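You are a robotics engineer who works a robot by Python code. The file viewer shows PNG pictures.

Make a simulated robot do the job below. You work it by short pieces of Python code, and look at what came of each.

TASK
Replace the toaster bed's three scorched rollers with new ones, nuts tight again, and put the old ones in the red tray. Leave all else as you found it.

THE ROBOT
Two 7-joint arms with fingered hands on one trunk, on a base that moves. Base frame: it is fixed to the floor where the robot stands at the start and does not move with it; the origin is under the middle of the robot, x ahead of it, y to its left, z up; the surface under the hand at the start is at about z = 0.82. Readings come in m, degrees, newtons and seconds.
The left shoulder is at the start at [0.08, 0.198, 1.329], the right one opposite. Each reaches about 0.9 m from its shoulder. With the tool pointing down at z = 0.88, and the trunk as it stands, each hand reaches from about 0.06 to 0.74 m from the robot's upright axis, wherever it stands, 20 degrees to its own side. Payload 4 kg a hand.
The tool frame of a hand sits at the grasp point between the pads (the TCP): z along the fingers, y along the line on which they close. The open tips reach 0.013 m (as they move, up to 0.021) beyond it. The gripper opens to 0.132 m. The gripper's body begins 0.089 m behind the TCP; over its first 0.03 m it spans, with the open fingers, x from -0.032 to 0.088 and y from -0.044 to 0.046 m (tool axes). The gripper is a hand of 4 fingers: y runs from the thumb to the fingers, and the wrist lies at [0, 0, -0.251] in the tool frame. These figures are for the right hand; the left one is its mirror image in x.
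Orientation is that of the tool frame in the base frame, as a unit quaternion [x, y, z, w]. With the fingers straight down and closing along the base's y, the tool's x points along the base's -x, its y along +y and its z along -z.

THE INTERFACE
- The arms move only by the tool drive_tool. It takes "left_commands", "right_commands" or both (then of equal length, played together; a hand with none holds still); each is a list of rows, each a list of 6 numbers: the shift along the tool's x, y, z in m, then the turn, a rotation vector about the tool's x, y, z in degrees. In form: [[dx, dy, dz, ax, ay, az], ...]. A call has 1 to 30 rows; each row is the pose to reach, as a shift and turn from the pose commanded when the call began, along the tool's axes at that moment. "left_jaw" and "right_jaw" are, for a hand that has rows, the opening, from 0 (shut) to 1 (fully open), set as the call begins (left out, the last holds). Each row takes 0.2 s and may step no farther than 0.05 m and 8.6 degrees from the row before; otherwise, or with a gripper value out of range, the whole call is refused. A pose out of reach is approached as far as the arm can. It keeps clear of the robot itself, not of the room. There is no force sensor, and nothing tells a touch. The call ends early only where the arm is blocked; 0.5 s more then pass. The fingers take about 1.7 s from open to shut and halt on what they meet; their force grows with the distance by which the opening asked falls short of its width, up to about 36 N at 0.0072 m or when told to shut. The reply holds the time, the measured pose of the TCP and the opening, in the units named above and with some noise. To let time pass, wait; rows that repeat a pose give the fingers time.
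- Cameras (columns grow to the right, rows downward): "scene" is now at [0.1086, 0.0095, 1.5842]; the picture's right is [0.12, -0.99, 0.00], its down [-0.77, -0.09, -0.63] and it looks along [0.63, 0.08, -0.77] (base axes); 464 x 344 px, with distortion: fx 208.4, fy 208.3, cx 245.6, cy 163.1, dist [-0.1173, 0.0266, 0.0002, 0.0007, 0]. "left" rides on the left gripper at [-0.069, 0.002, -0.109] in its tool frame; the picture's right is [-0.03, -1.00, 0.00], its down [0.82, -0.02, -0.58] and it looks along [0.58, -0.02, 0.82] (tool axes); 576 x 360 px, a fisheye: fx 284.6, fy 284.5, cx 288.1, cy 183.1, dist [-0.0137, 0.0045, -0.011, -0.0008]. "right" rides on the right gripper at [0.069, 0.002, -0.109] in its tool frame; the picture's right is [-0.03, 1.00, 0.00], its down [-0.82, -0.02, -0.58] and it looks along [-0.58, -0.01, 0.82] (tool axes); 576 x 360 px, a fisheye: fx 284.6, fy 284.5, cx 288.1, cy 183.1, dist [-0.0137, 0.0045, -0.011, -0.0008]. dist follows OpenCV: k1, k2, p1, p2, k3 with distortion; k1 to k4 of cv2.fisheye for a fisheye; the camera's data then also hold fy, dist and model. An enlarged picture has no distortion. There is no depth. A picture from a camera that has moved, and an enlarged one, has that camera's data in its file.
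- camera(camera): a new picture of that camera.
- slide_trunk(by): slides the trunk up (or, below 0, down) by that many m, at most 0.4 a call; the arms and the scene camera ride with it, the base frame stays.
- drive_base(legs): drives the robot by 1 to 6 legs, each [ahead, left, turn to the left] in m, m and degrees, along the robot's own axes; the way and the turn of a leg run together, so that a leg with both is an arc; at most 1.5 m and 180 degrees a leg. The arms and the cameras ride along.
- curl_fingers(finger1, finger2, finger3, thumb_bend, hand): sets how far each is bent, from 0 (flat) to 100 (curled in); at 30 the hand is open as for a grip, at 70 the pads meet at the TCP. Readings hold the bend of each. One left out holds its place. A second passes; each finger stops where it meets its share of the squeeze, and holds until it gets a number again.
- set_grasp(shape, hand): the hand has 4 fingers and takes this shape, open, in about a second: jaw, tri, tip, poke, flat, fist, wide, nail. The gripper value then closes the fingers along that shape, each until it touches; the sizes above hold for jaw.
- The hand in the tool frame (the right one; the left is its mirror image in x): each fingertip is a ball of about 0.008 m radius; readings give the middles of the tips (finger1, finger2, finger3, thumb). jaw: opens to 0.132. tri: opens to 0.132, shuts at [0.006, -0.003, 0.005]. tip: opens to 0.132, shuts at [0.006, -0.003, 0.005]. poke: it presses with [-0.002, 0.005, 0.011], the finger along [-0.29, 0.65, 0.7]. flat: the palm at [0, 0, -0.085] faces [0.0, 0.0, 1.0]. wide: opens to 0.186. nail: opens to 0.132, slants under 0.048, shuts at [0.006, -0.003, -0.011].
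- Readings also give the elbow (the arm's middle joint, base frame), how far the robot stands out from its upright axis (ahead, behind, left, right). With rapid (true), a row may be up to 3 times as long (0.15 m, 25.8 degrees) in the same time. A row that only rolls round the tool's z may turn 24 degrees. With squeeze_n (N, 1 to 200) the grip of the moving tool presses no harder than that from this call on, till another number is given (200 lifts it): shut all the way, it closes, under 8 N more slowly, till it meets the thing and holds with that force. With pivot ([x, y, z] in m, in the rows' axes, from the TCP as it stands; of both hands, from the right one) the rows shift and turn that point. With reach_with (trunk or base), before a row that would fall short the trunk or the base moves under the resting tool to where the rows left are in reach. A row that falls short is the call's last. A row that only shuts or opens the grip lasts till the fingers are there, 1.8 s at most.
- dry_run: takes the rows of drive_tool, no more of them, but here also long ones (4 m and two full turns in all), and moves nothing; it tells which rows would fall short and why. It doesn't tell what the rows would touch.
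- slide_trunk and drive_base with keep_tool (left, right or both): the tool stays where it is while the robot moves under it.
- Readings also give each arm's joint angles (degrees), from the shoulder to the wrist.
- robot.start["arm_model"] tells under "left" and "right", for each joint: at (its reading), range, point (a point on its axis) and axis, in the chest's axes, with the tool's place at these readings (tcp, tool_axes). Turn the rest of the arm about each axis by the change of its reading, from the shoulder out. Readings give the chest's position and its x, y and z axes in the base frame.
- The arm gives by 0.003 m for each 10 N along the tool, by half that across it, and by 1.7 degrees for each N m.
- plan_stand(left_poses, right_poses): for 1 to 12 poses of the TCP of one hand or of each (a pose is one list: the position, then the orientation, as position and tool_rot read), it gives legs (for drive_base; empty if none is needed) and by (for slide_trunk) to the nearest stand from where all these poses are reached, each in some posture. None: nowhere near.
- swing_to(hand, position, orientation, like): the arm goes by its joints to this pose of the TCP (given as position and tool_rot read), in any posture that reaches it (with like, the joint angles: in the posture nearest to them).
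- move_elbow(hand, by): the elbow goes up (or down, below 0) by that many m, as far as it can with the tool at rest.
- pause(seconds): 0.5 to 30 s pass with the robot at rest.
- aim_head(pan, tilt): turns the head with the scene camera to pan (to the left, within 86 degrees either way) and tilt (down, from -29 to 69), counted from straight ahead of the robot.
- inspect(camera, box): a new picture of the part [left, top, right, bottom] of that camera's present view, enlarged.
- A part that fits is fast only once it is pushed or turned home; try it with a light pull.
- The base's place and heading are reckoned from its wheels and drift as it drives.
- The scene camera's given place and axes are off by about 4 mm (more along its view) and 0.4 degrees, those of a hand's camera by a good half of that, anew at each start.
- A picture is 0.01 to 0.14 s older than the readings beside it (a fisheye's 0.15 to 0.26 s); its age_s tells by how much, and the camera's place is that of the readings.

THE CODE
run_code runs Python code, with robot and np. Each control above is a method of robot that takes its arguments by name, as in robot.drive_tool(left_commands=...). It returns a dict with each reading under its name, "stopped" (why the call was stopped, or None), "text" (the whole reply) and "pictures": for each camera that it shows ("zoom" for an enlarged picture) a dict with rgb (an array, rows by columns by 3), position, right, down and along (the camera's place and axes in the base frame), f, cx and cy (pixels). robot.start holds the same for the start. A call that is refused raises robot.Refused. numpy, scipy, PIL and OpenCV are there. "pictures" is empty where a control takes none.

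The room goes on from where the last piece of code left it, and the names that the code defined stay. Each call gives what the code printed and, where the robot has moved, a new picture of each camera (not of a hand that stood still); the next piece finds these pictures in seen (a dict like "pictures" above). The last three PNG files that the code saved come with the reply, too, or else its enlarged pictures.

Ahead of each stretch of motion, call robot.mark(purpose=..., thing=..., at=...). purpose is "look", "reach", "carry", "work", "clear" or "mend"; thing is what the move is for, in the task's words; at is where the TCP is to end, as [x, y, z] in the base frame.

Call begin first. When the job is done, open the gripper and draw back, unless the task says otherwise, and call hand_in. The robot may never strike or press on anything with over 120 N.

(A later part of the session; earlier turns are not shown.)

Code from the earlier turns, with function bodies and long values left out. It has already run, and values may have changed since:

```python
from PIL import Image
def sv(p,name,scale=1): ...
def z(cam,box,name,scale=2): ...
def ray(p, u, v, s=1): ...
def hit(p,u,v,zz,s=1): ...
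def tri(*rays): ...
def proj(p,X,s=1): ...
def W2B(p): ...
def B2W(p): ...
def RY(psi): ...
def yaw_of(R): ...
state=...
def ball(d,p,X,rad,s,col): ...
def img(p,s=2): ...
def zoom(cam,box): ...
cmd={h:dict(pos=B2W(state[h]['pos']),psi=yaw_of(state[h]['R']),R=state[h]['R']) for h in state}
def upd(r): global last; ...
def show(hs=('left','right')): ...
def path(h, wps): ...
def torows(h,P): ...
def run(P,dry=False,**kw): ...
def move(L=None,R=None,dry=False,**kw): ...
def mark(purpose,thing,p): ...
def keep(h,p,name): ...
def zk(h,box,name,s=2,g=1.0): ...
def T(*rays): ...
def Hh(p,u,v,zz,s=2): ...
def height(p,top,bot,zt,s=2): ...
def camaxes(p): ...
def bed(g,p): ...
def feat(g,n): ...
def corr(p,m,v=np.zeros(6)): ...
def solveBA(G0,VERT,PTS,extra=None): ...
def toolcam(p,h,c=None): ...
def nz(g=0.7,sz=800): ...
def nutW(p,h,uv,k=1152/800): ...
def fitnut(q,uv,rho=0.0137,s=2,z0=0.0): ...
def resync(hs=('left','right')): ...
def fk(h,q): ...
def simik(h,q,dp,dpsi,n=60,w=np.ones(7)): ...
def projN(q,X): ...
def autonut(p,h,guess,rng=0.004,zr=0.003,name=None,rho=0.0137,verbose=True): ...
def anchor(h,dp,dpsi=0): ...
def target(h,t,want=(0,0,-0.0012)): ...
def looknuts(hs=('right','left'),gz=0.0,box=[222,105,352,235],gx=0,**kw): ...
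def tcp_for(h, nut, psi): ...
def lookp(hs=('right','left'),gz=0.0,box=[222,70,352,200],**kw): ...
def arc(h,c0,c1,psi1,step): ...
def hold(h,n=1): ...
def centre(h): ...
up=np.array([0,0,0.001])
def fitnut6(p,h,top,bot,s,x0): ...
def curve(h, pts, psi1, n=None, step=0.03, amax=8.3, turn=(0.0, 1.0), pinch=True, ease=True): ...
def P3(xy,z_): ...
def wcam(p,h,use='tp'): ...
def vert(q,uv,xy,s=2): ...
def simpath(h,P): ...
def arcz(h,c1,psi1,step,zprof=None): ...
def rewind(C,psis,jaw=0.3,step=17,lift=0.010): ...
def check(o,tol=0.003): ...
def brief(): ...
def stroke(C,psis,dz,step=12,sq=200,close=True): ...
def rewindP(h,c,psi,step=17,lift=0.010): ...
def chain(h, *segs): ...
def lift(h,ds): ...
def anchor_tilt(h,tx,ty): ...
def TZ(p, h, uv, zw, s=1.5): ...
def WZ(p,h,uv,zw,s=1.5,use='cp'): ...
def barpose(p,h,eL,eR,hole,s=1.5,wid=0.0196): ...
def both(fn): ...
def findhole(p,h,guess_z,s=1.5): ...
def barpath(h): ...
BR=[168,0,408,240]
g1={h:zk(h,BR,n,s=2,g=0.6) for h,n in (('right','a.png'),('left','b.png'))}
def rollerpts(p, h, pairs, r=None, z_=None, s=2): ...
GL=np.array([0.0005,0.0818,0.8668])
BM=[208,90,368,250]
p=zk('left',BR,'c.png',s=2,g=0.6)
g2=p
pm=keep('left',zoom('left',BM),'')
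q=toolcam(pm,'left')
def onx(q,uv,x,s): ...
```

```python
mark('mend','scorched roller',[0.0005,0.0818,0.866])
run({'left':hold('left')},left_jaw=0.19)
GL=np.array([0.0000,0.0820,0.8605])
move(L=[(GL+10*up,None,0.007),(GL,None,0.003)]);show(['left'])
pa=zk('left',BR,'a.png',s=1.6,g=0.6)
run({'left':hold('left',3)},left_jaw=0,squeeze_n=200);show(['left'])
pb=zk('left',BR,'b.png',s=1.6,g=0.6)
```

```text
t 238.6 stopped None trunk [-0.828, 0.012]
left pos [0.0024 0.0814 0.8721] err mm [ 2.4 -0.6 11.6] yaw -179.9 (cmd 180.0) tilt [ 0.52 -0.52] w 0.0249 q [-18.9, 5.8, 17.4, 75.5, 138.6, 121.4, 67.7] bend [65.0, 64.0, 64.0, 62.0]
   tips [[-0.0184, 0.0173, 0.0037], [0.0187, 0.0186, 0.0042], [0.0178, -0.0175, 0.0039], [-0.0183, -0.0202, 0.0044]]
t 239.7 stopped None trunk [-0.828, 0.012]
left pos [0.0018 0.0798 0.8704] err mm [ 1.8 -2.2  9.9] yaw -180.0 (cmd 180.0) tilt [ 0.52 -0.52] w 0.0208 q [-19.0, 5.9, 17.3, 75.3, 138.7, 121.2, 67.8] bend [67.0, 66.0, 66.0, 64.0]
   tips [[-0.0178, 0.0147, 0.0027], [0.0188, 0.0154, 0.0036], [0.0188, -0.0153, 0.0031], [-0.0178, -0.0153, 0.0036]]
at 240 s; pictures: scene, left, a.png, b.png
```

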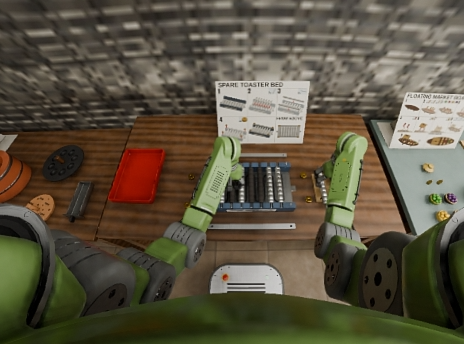

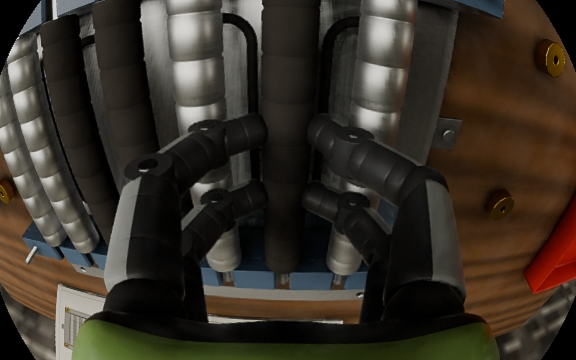

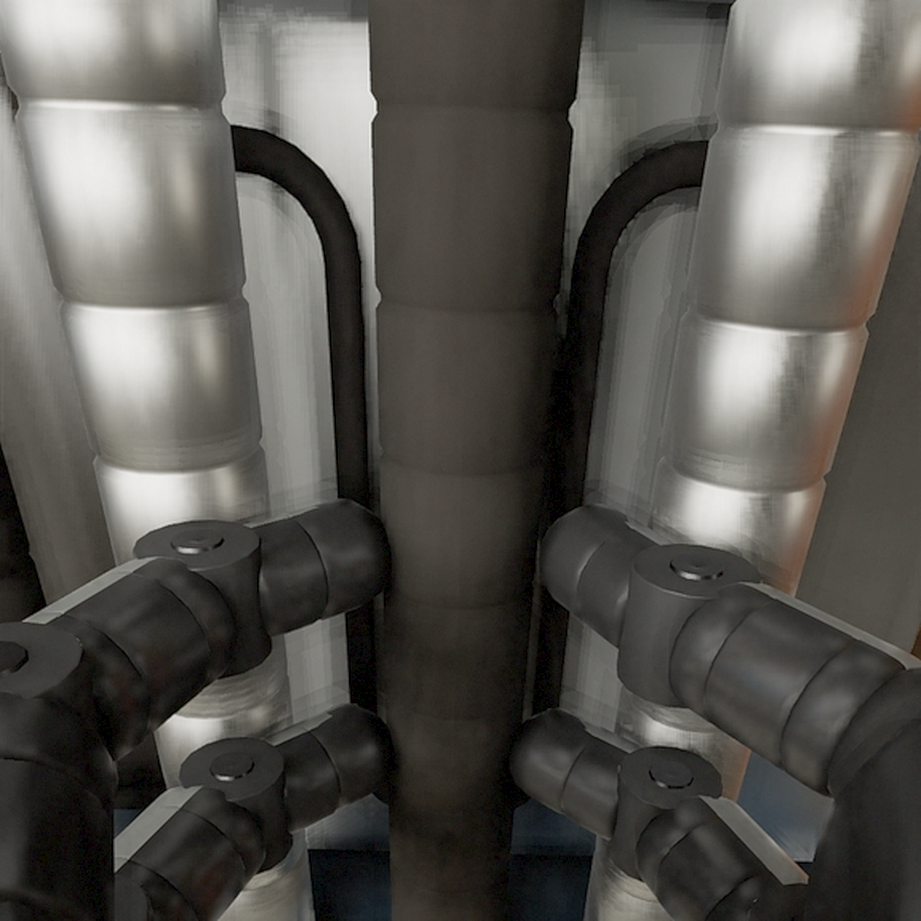

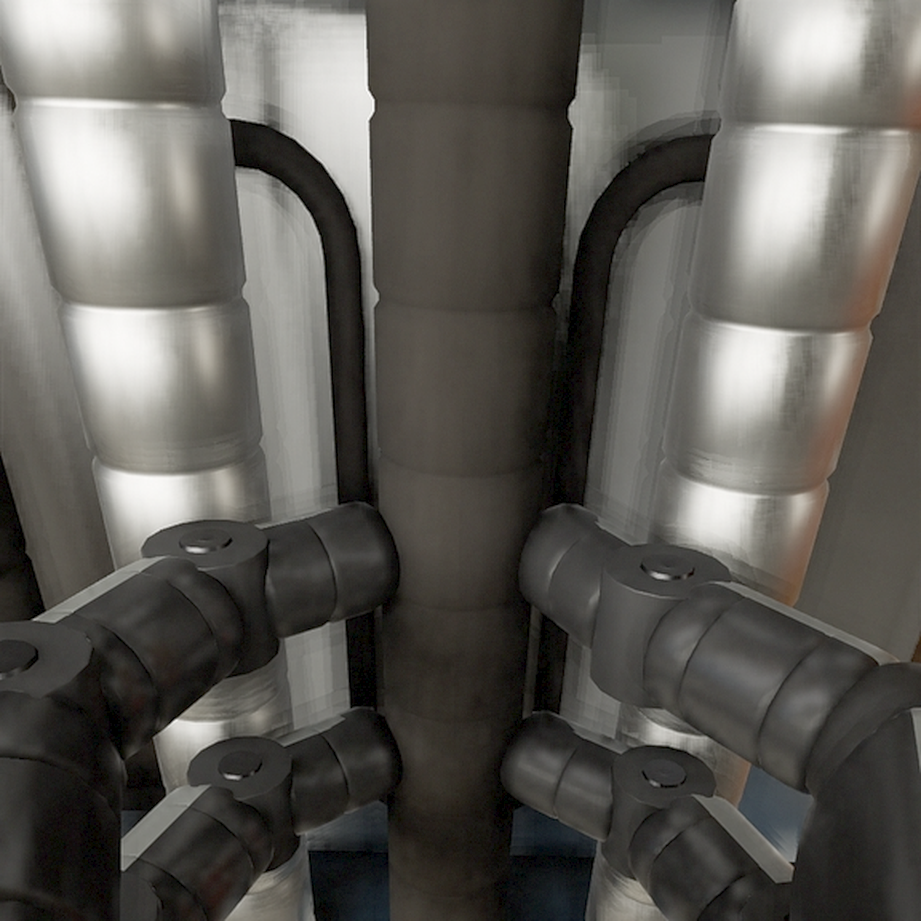

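```python
mark('work','scorched roller',[0,0.082,0.878])
ps=[]
for z_,n in ((0.872,'a.png'),(0.876,'b.png'),(0.880,'c.png')):
    move(L=[([0.0005,0.082,z_],None,0.003)]);show(['left']);ps.append(zk('left',BR,n,s=1.6,g=0.6))
    if abs(state['left']['tips'][0][1])<0.012: break
```

```text
t 240.8 stopped None trunk [-0.828, 0.012]
left pos [0.0005 0.0817 0.8726] err mm [-0.  -0.3  0.6] yaw -179.9 (cmd 180.0) tilt [-0.1  -0.13] w 0.0208 q [-19.1, 5.3, 18.2, 75.8, 137.3, 123.2, 66.8] bend [66.0, 66.0, 66.0, 64.0]
   tips [[-0.0178, 0.0147, 0.0027], [0.0188, 0.0154, 0.0036], [0.0188, -0.0153, 0.0031], [-0.019, -0.0166, 0.0036]]
t 241.5 stopped None trunk [-0.828, 0.012]
left pos [-0.      0.0816  0.8745] err mm [-0.5 -0.4 -1.5] yaw -179.9 (cmd 180.0) tilt [-0.11 -0.01] w 0.0208 q [-19.1, 4.9, 18.6, 76.2, 136.9, 123.8, 66.5] bend [66.0, 66.0, 67.0, 64.0]
   tips [[-0.0178, 0.0147, 0.0027], [0.0188, 0.0154, 0.0036], [0.0188, -0.0153, 0.0031], [-0.018, -0.0166, 0.0037]]
t 242.1 stopped None trunk [-0.828, 0.012]
left pos [0.0012 0.082  0.8802] err mm [ 0.7 -0.   0.2] yaw -180.0 (cmd 180.0) tilt [ 0.01 -0.11] w 0.0208 q [-19.0, 4.8, 19.1, 76.5, 136.4, 124.6, 65.8] bend [66.0, 66.0, 67.0, 64.0]
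   tips [[-0.0178, 0.0147, 0.0027], [0.0188, 0.0154, 0.0036], [0.0188, -0.0153, 0.0031], [-0.018, -0.0166, 0.0037]]
at 242 s; pictures: scene, left, a.png, b.png, c.png
```

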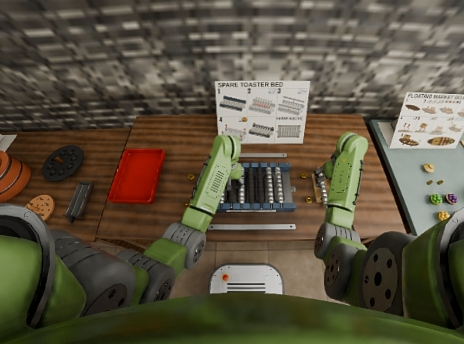

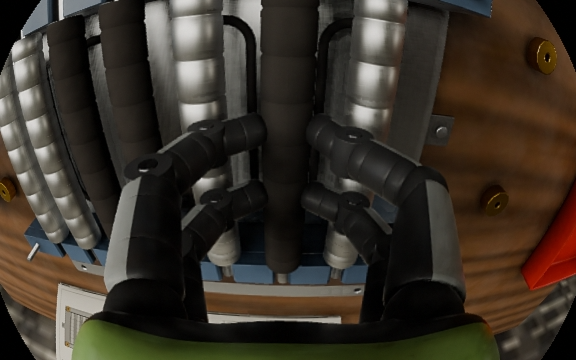

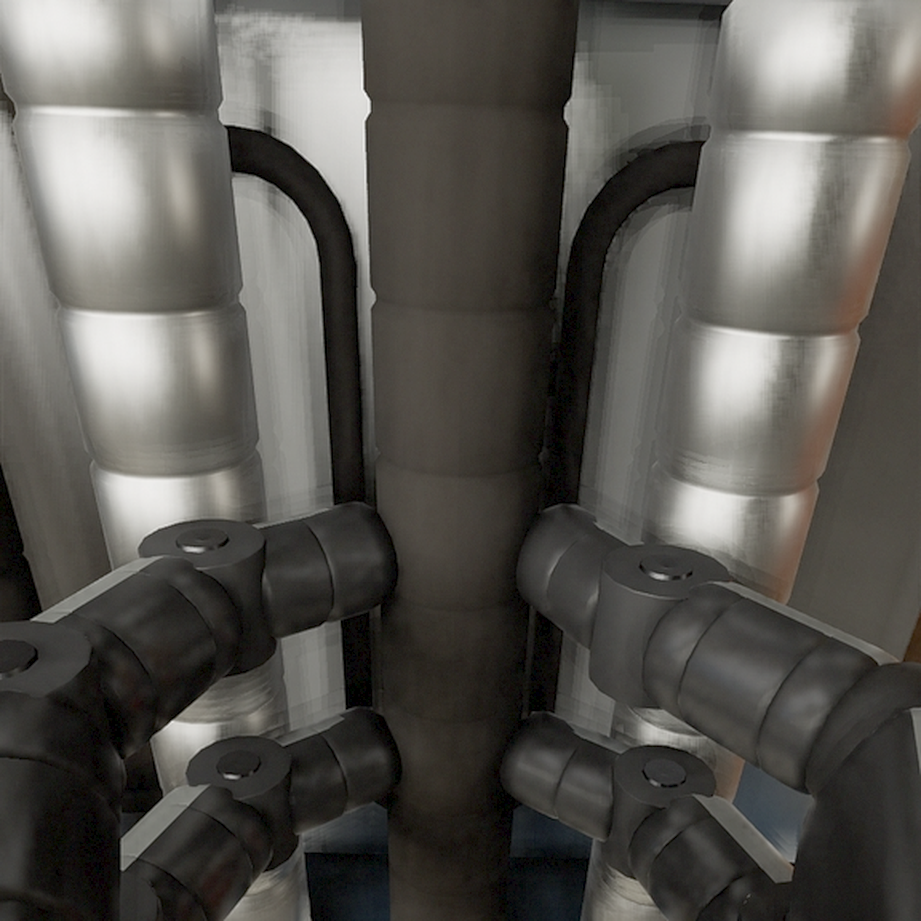

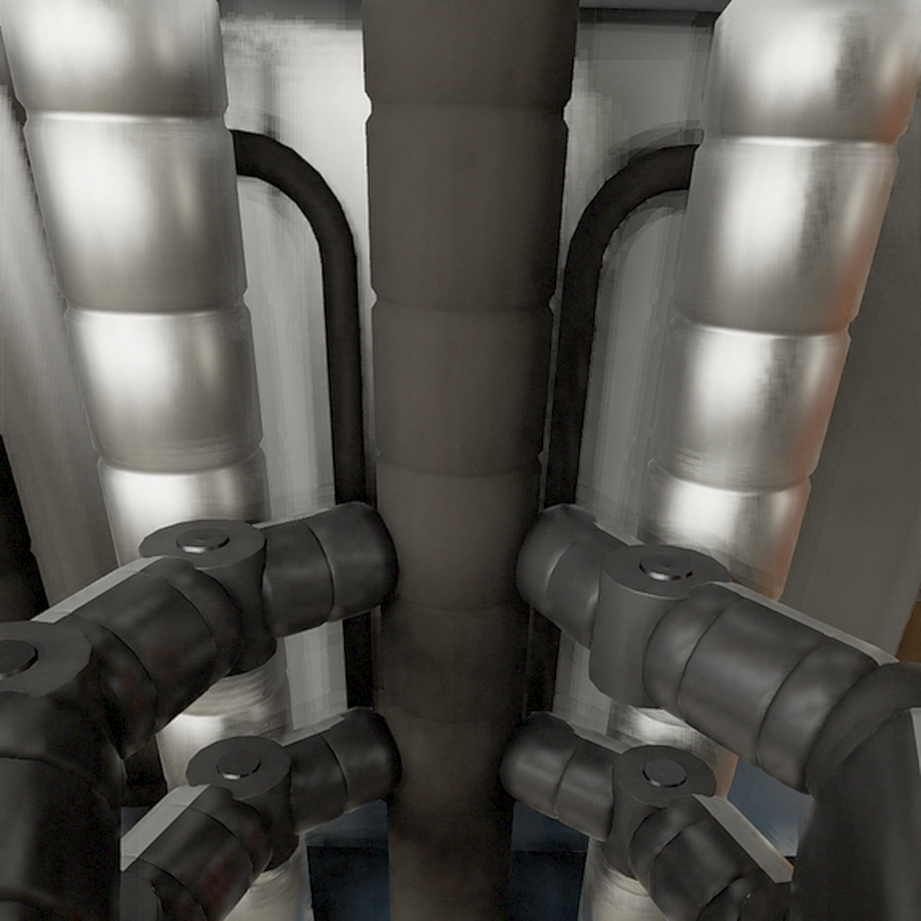

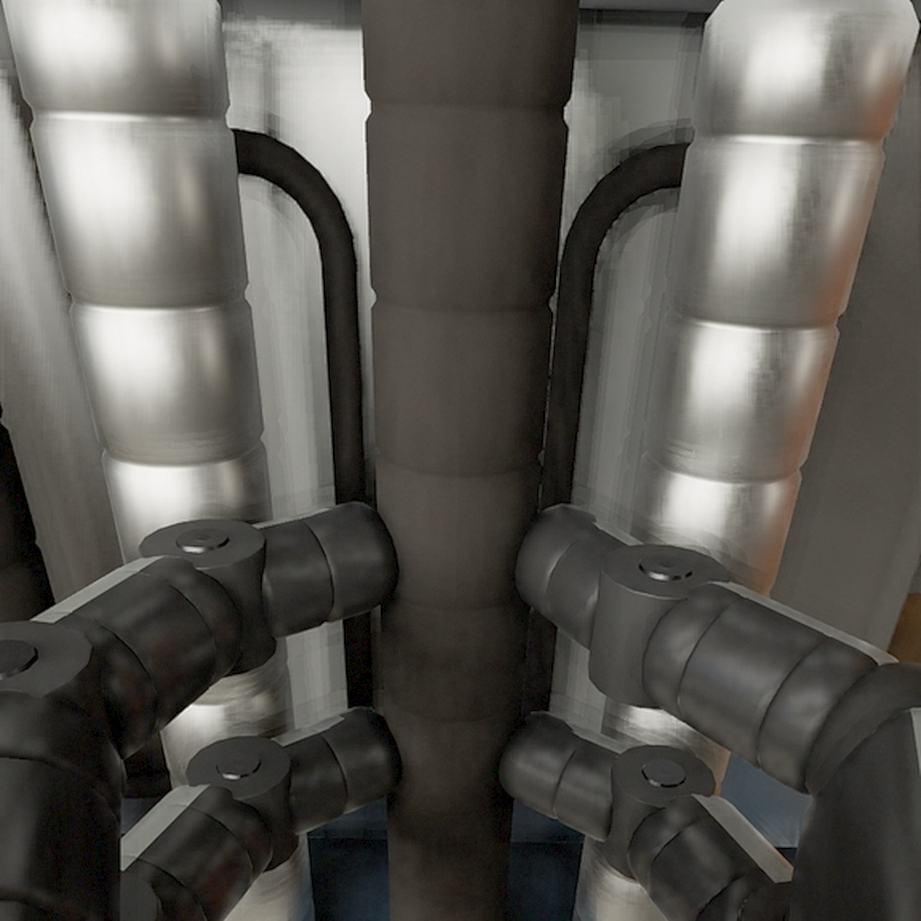

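```python
mark('carry','scorched roller',[0.05,0.55,0.846])
run({'left':lift('left',(4,9,15,22,29,34))});show(['left'])
pc=zk('left',BR,'a.png',s=1.6,g=0.6)
st=zk('scene',[100,140,200,215],'c.png')
```

```text
t 243.8 stopped None trunk [-0.828, 0.012]
left pos [0.0001 0.0834 0.9157] err mm [-0.4  1.4  1.7] yaw -179.9 (cmd 180.0) tilt [-0.11 -0.01] w 0.0 q [-19.1, 3.1, 24.4, 78.3, 130.4, 134.0, 59.9] bend [70.0, 70.0, 70.0, 70.0]
   tips [[-0.018, 0.0069, 0.0045], [0.0173, 0.0066, 0.006], [0.0183, -0.0071, 0.0058], [-0.0183, -0.0073, 0.0065]]
at 244 s; pictures: scene, left, a.png, c.png
```

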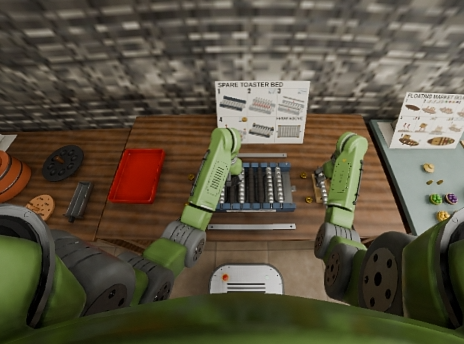

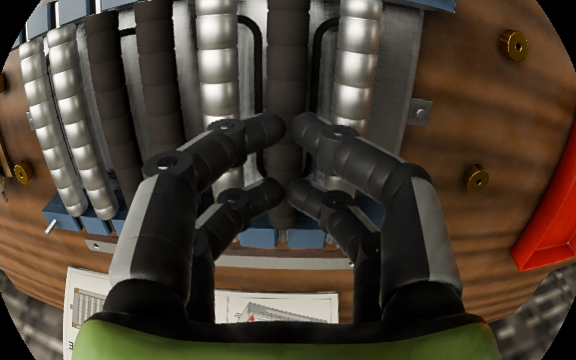

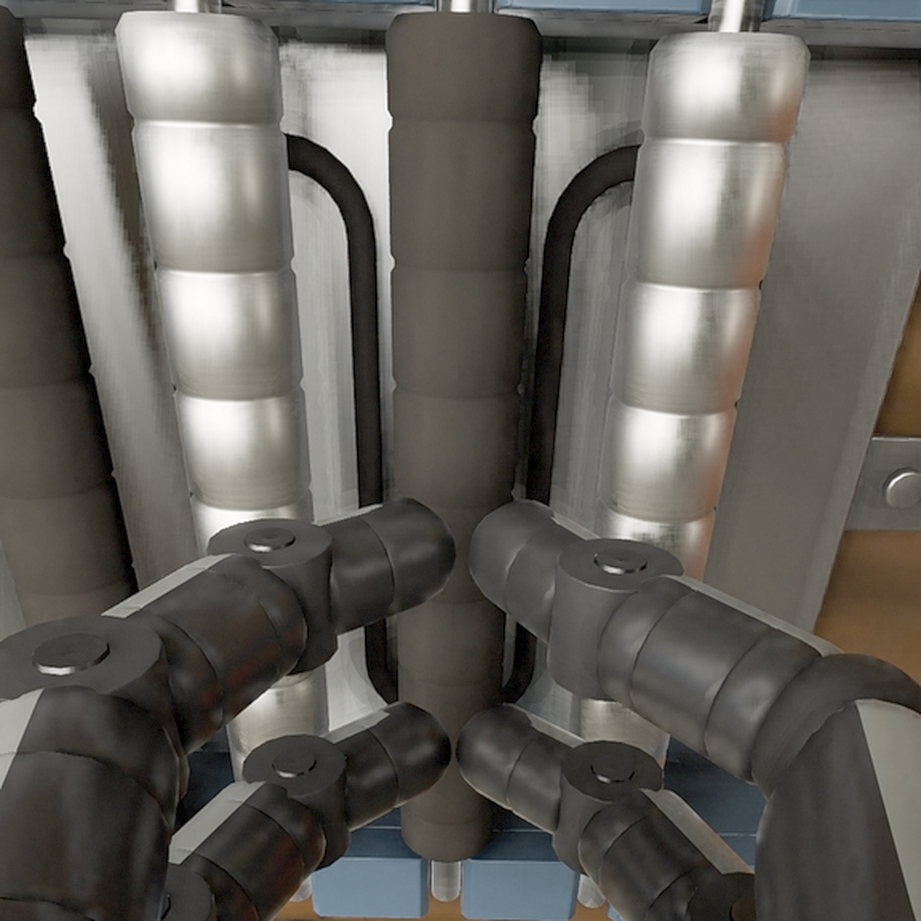

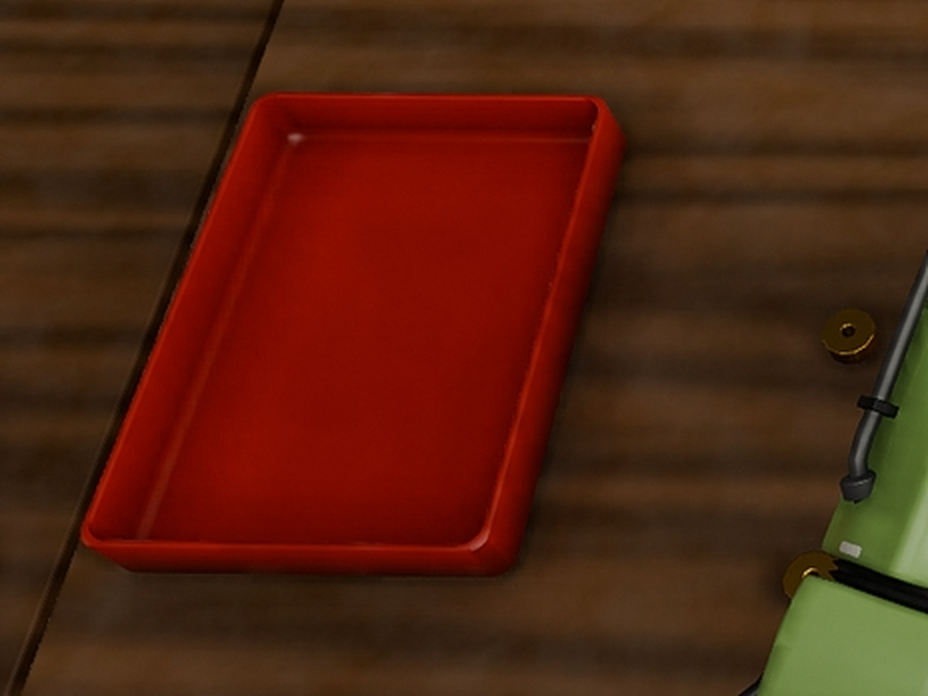

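```python
import inspect as _i
print(cmd)
print({k:v for k,v in state.items() if k not in ('pictures','text')})
r=robot.camera(camera='left'); r2=robot.camera(camera='scene')
print(r2['text'])
```

```text
{'left': {'pos': array([0.0005, 0.082 , 0.914 ]), 'psi': np.float64(180.0), 'R': Rotation.from_matrix(array([[ 0.9753, -0.2207,  0.    ],
                            [-0.2207, -0.9753,  0.    ],
                            [-0.    ,  0.    , -1.    ]]))}, 'right': {'pos': array([-0.002, -0.312,  0.89 ]), 'psi': np.float64(0.0), 'R': Rotation.from_matrix(array([[-0.9753,  0.2207,  0.    ],
                            [ 0.2207,  0.9753,  0.    ],
                            [ 0.    ,  0.    , -1.    ]]))}}
{'left': {'pos': array([0.769 , 0.2708, 0.9157]), 'R': Rotation.from_matrix(array([[ 0.9758, -0.2187, -0.002 ],
                            [-0.2187, -0.9758,  0.0002],
                            [-0.002 ,  0.0002, -1.    ]])), 'tips': array([[-0.018 ,  0.0069,  0.0045],
       [ 0.0173,  0.0066,  0.006 ],
       [ 0.0183, -0.0071,  0.0058],
       [-0.0183, -0.0073,  0.0065]]), 'w': 0.0, 'q': [-19.1, 3.1, 24.4, 78.3, 130.4, 134.0, 59.9], 'bend': [70.0, 70.0, 70.0, 70.0]}, 'right': {'pos': array([ 0.6772, -0.1141,  0.8904]), 'R': Rotation.from_matrix(array([[-0.9754,  0.2206,  0.0009],
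                            [ 0.2206,  0.9753,  0.0079],
                            [ 0.0009,  0.0079, -1.    ]])), 'tips': array([[ 0.0173,  0.0272,  0.005 ],
       [-0.0179,  0.0269,  0.0058],
       [-0.0178, -0.0279,  0.0045],
       [ 0.0184, -0.028 ,  0.0055]]), 'w': 0.039, 'q': [19.3, 9.3, 9.6, 85.0, 132.8, 130.9, 22.9], 'bend': [58.0, 58.0, 58.0, 58.0]}}
taken
at 244 s; pictures: none, as the robot has not moved
```

```python
ps=robot.camera(camera='scene')['pictures']['scene'];Image.fromarray(ps['rgb']).resize((1392,1032),Image.LANCZOS).save('a.png')
pl=robot.camera(camera='left')['pictures']['left'];Image.fromarray(pl['rgb']).resize((1152,720),Image.LANCZOS).save('b.png')
pr=robot.camera(camera='right')['pictures']['right'];Image.fromarray(pr['rgb']).resize((1152,720),Image.LANCZOS).save('c.png')
```

```text
at 244 s; pictures: a.png, b.png, c.png
```

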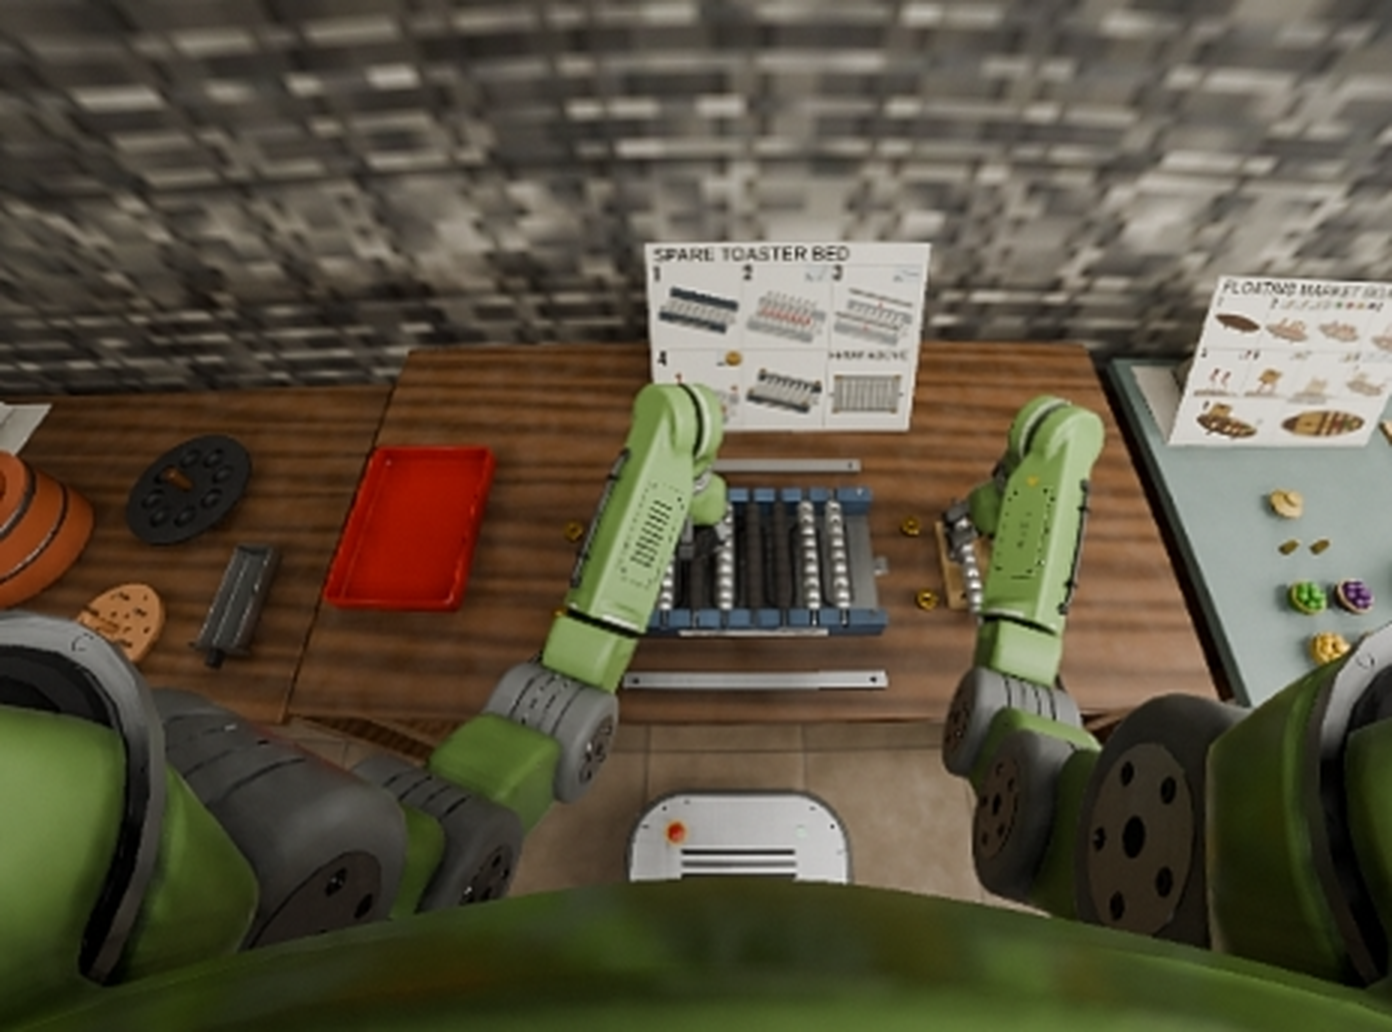

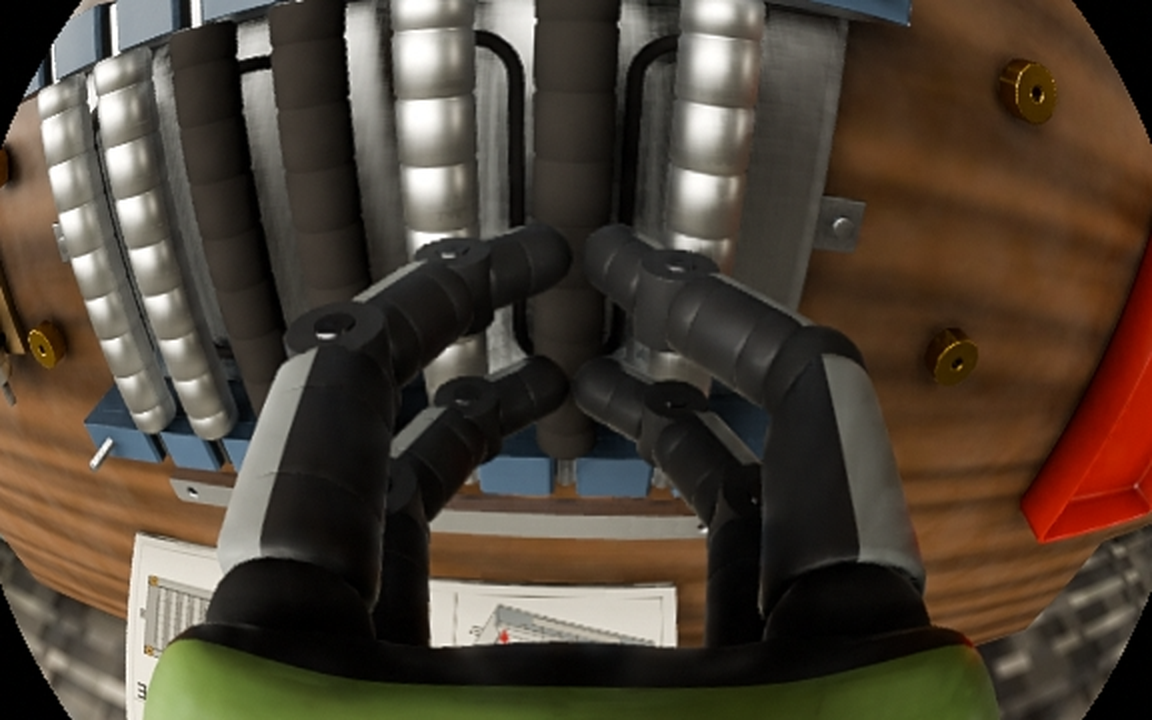

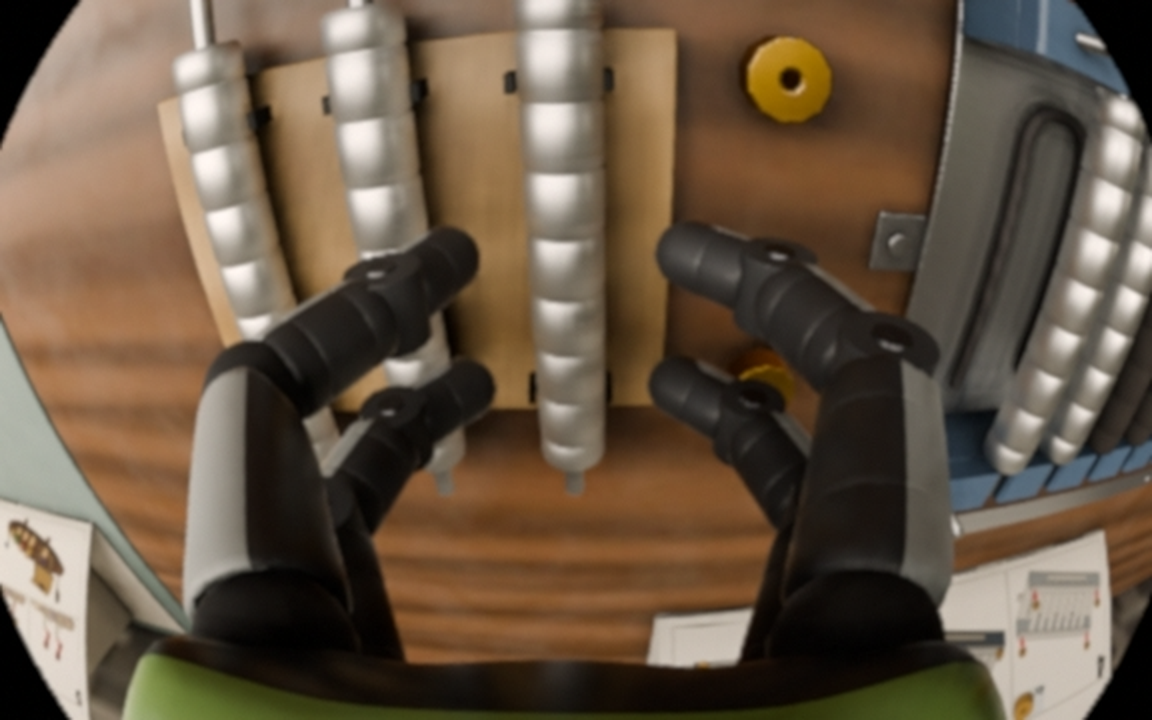

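```python
mark('mend','scorched roller',[0.0005,0.0635,0.872])
r=robot.curl_fingers(finger3=0,thumb_bend=0,hand='left');upd(r);print(r['text']);show(['left'])
pl=robot.camera(camera='left')['pictures']['left'];Image.fromarray(pl['rgb']).resize((1152,720),Image.LANCZOS).save('b.png')
```

```text
time_s: 245.1
left_position: [0.7693, 0.2708, 0.9155]
left_tool_rot: [0.994, -0.111, -0.001, 0.0]
left_gripper_width: 0.0478
left_shape: fingers
left_bend: [89.0, 89.0, 23.0, 32.0]
left_fingertips: [[-0.0184, -0.028, -0.0184], [0.0174, -0.0283, -0.0176], [0.0182, -0.0804, 0.0013], [-0.0189, -0.0885, -0.0041]]
left_joint angles: [-19.1, 3.2, 24.3, 78.3, 130.4, 134.0, 59.9]
left_elbow: [0.5079, 0.4315, 1.1158]
right_position: [0.6774, -0.1142, 0.8903]
right_tool_rot: [0.111, 0.994, 0.004, 0.0]
right_gripper_width: 0.039
right_shape: tri
right_bend: [58.0, 58.0, 58.0, 58.0]
right_fingertips: [[0.0173, 0.0272, 0.005], [-0.0179, 0.0269, 0.0058], [-0.0178, -0.0279, 0.0045], [0.0184, -0.028, 0.0055]]
right_joint angles: [19.3, 9.3, 9.6, 85.0, 132.8, 130.9, 22.9]
right_elbow: [0.4169, 0.0492, 1.1058]
trunk travel left (down, up): [-0.828, 0.012]
robot x, y, heading: [0.2864, 0.3239, -13.2]
stands out: [0.539, 0.275, 0.283, 0.401]
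chest position: [0.2892, 0.32, 1.4197]
chest axes: [[0.974, -0.2267, -0.0022], [0.2267, 0.974, 0.0007], [0.002, -0.0012, 1.0]]
head pan, tilt: [0.1, 58.0]
t 245.1 stopped None trunk [-0.828, 0.012]
left pos [0.0004 0.0834 0.9155] err mm [-0.1  1.4  1.5] yaw -180.0 (cmd 180.0) tilt [-0.11 -0.01] w 0.0478 q [-19.1, 3.2, 24.3, 78.3, 130.4, 134.0, 59.9] bend [89.0, 89.0, 23.0, 32.0]
   tips [[-0.0184, -0.028, -0.0184], [0.0174, -0.0283, -0.0176], [0.0182, -0.0804, 0.0013], [-0.0189, -0.0885, -0.0041]]
at 245 s; pictures: scene, left, b.png
```

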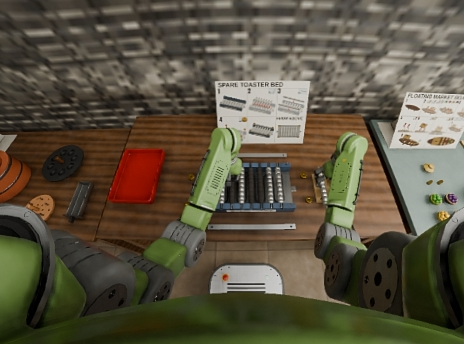

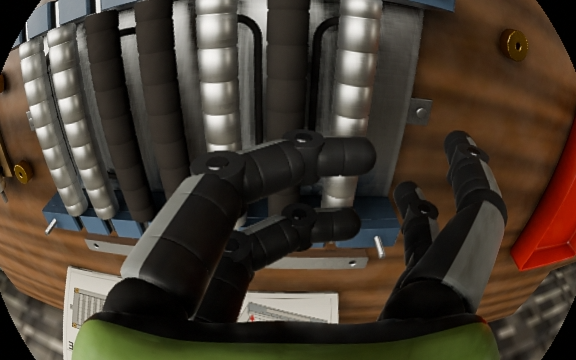

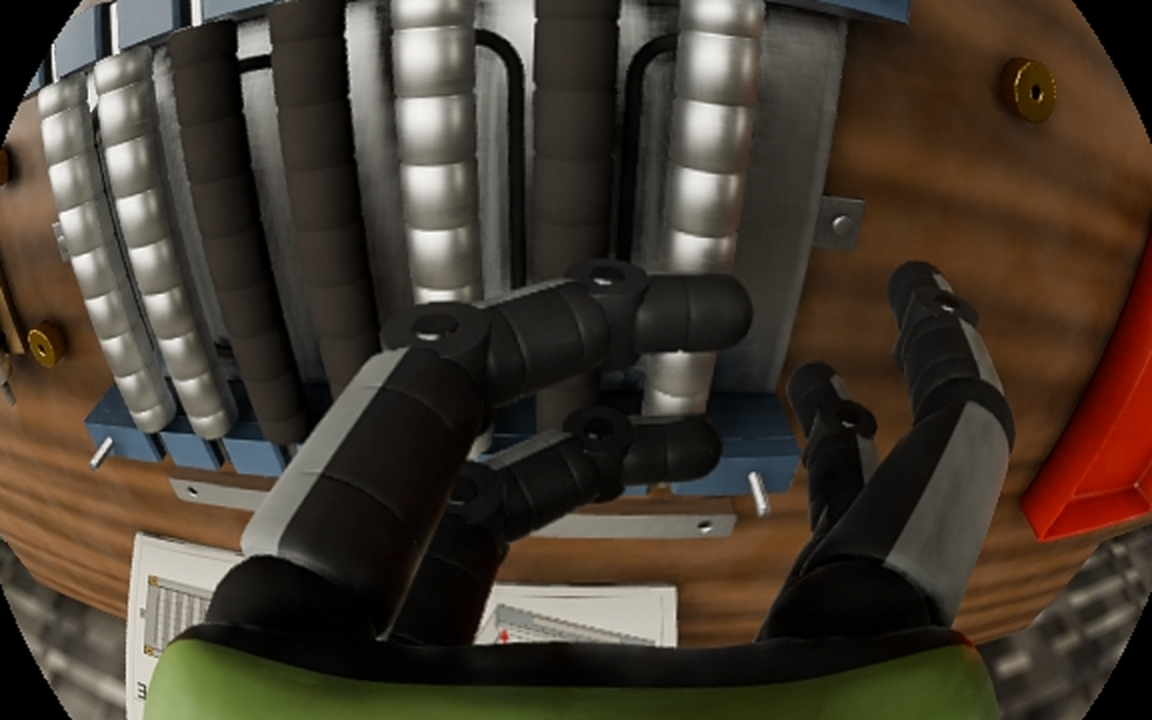

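```python
r=robot.pause(seconds=0.5);upd(r);show(['left'])
pl=robot.camera(camera='left')['pictures']['left'];Image.fromarray(pl['rgb']).resize((1152,720),Image.LANCZOS).save('b.png')
```

```text
t 245.6 stopped None trunk [-0.828, 0.012]
left pos [0.0004 0.0834 0.9155] err mm [-0.1  1.4  1.5] yaw -180.0 (cmd 180.0) tilt [-0.11 -0.01] w 0.056 q [-19.1, 3.2, 24.3, 78.3, 130.4, 134.0, 59.9] bend [89.0, 89.0, 3.0, 20.0]
   tips [[-0.0184, -0.028, -0.0184], [0.0174, -0.0283, -0.0176], [0.018, -0.1012, -0.0109], [-0.0193, -0.099, -0.0101]]
at 246 s; pictures: scene, left, b.png
```

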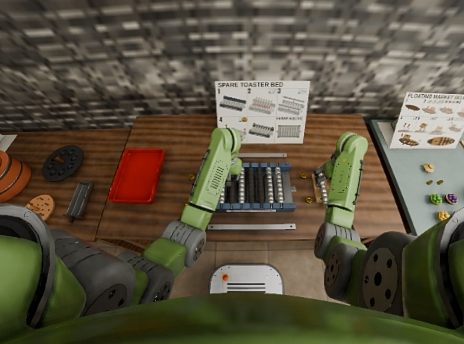

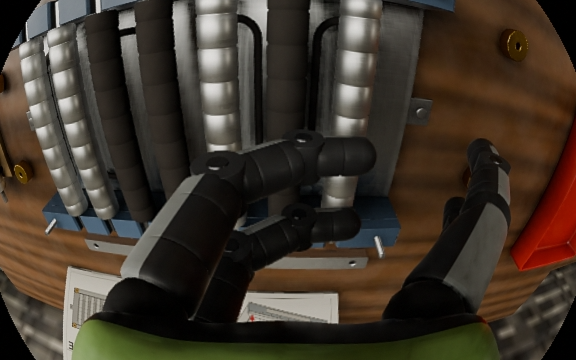

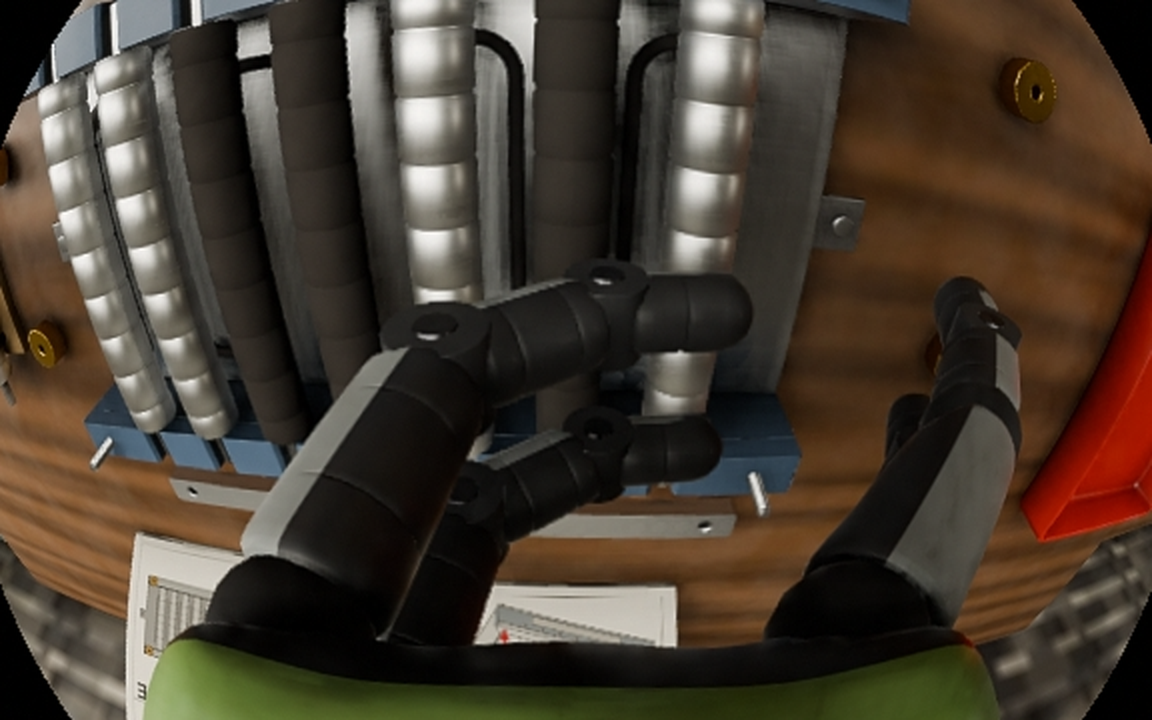

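```python
r=robot.set_grasp(shape='flat',hand='left');upd(r);show(['left'])
pl=robot.camera(camera='left')['pictures']['left'];Image.fromarray(pl['rgb']).resize((1152,720),Image.LANCZOS).save('b.png')
```

```text
t 246.5 stopped None trunk [-0.828, 0.012]
left pos [0.0004 0.0834 0.9155] err mm [-0.1  1.4  1.5] yaw -180.0 (cmd 180.0) tilt [-0.11 -0.01] w 0.0001 q [-19.1, 3.2, 24.3, 78.3, 130.4, 134.0, 59.9] bend [54.0, 65.0, 62.0, 73.0]
   tips [[-0.0179, 0.0255, 0.0166], [0.0178, 0.0083, 0.014], [0.0177, -0.0124, 0.0155], [-0.0188, 0.0174, 0.0058]]
at 246 s; pictures: scene, left, b.png
```

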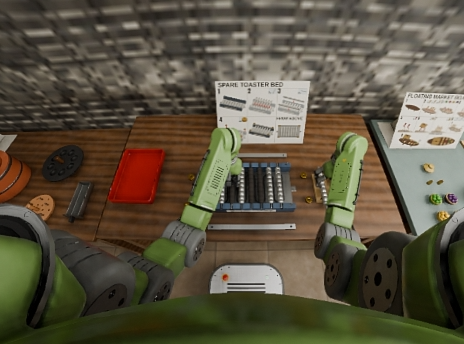

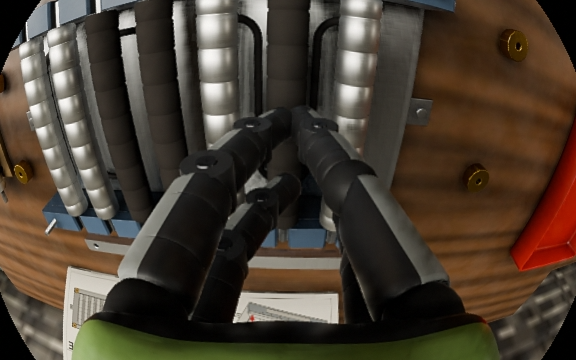

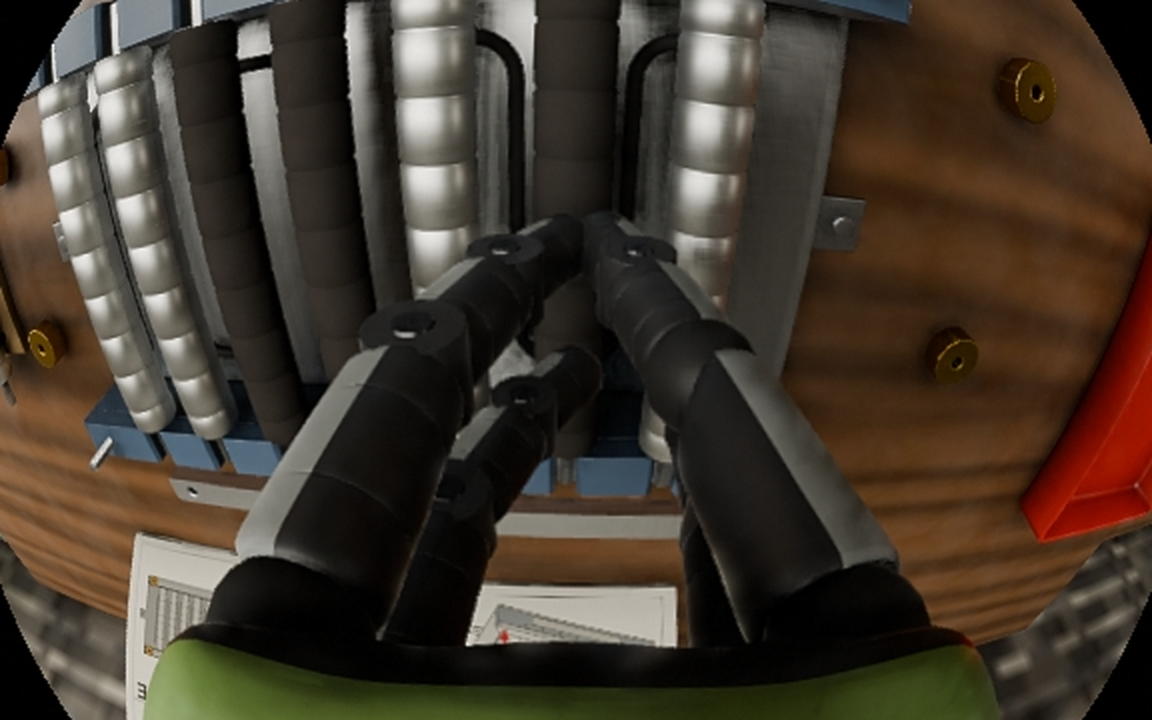

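```python
r=robot.pause(seconds=0.5);upd(r);show(['left'])
pl=robot.camera(camera='left')['pictures']['left'];Image.fromarray(pl['rgb']).resize((1152,720),Image.LANCZOS).save('b.png')
```

```text
t 247.0 stopped None trunk [-0.828, 0.012]
left pos [0.0004 0.0834 0.9155] err mm [-0.1  1.4  1.5] yaw -180.0 (cmd 180.0) tilt [-0.11 -0.01] w 0.0001 q [-19.1, 3.2, 24.3, 78.3, 130.4, 133.9, 59.9] bend [52.0, 65.0, 64.0, 30.0]
   tips [[-0.0178, 0.0296, 0.0167], [0.0178, 0.009, 0.0139], [0.0174, -0.0084, 0.0132], [-0.0192, 0.0192, 0.0046]]
at 247 s; pictures: scene, b.png
```

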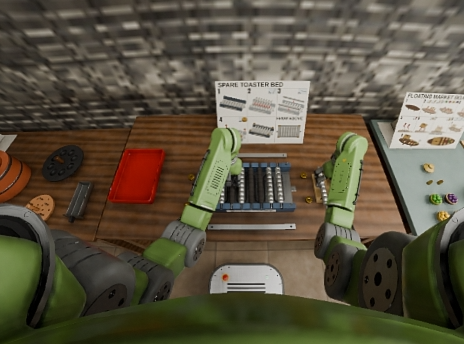

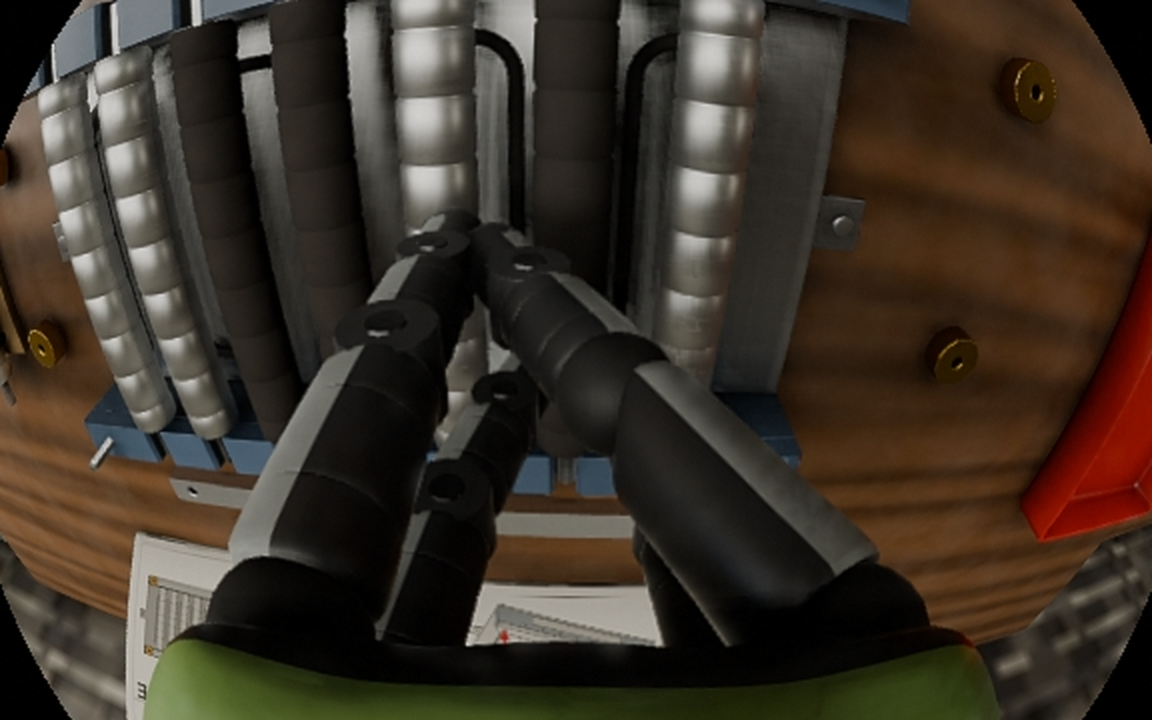

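```python
r=robot.curl_fingers(finger3=56,thumb_bend=56,hand='left');upd(r);show(['left'])
pl=robot.camera(camera='left')['pictures']['left'];Image.fromarray(pl['rgb']).resize((1152,720),Image.LANCZOS).save('b.png')
```

```text
t 248.2 stopped None trunk [-0.828, 0.012]
left pos [0.0004 0.0834 0.9155] err mm [-0.1  1.4  1.5] yaw -180.0 (cmd 180.0) tilt [-0.11 -0.01] w 0.0337 q [-19.1, 3.2, 24.3, 78.3, 130.4, 133.9, 59.9] bend [60.0, 65.0, 50.0, 33.0]
   tips [[-0.0176, 0.0153, 0.0162], [0.0178, 0.009, 0.0139], [0.0184, -0.0379, 0.013], [-0.0181, -0.0338, 0.0112]]
at 248 s; pictures: scene, left, b.png
```

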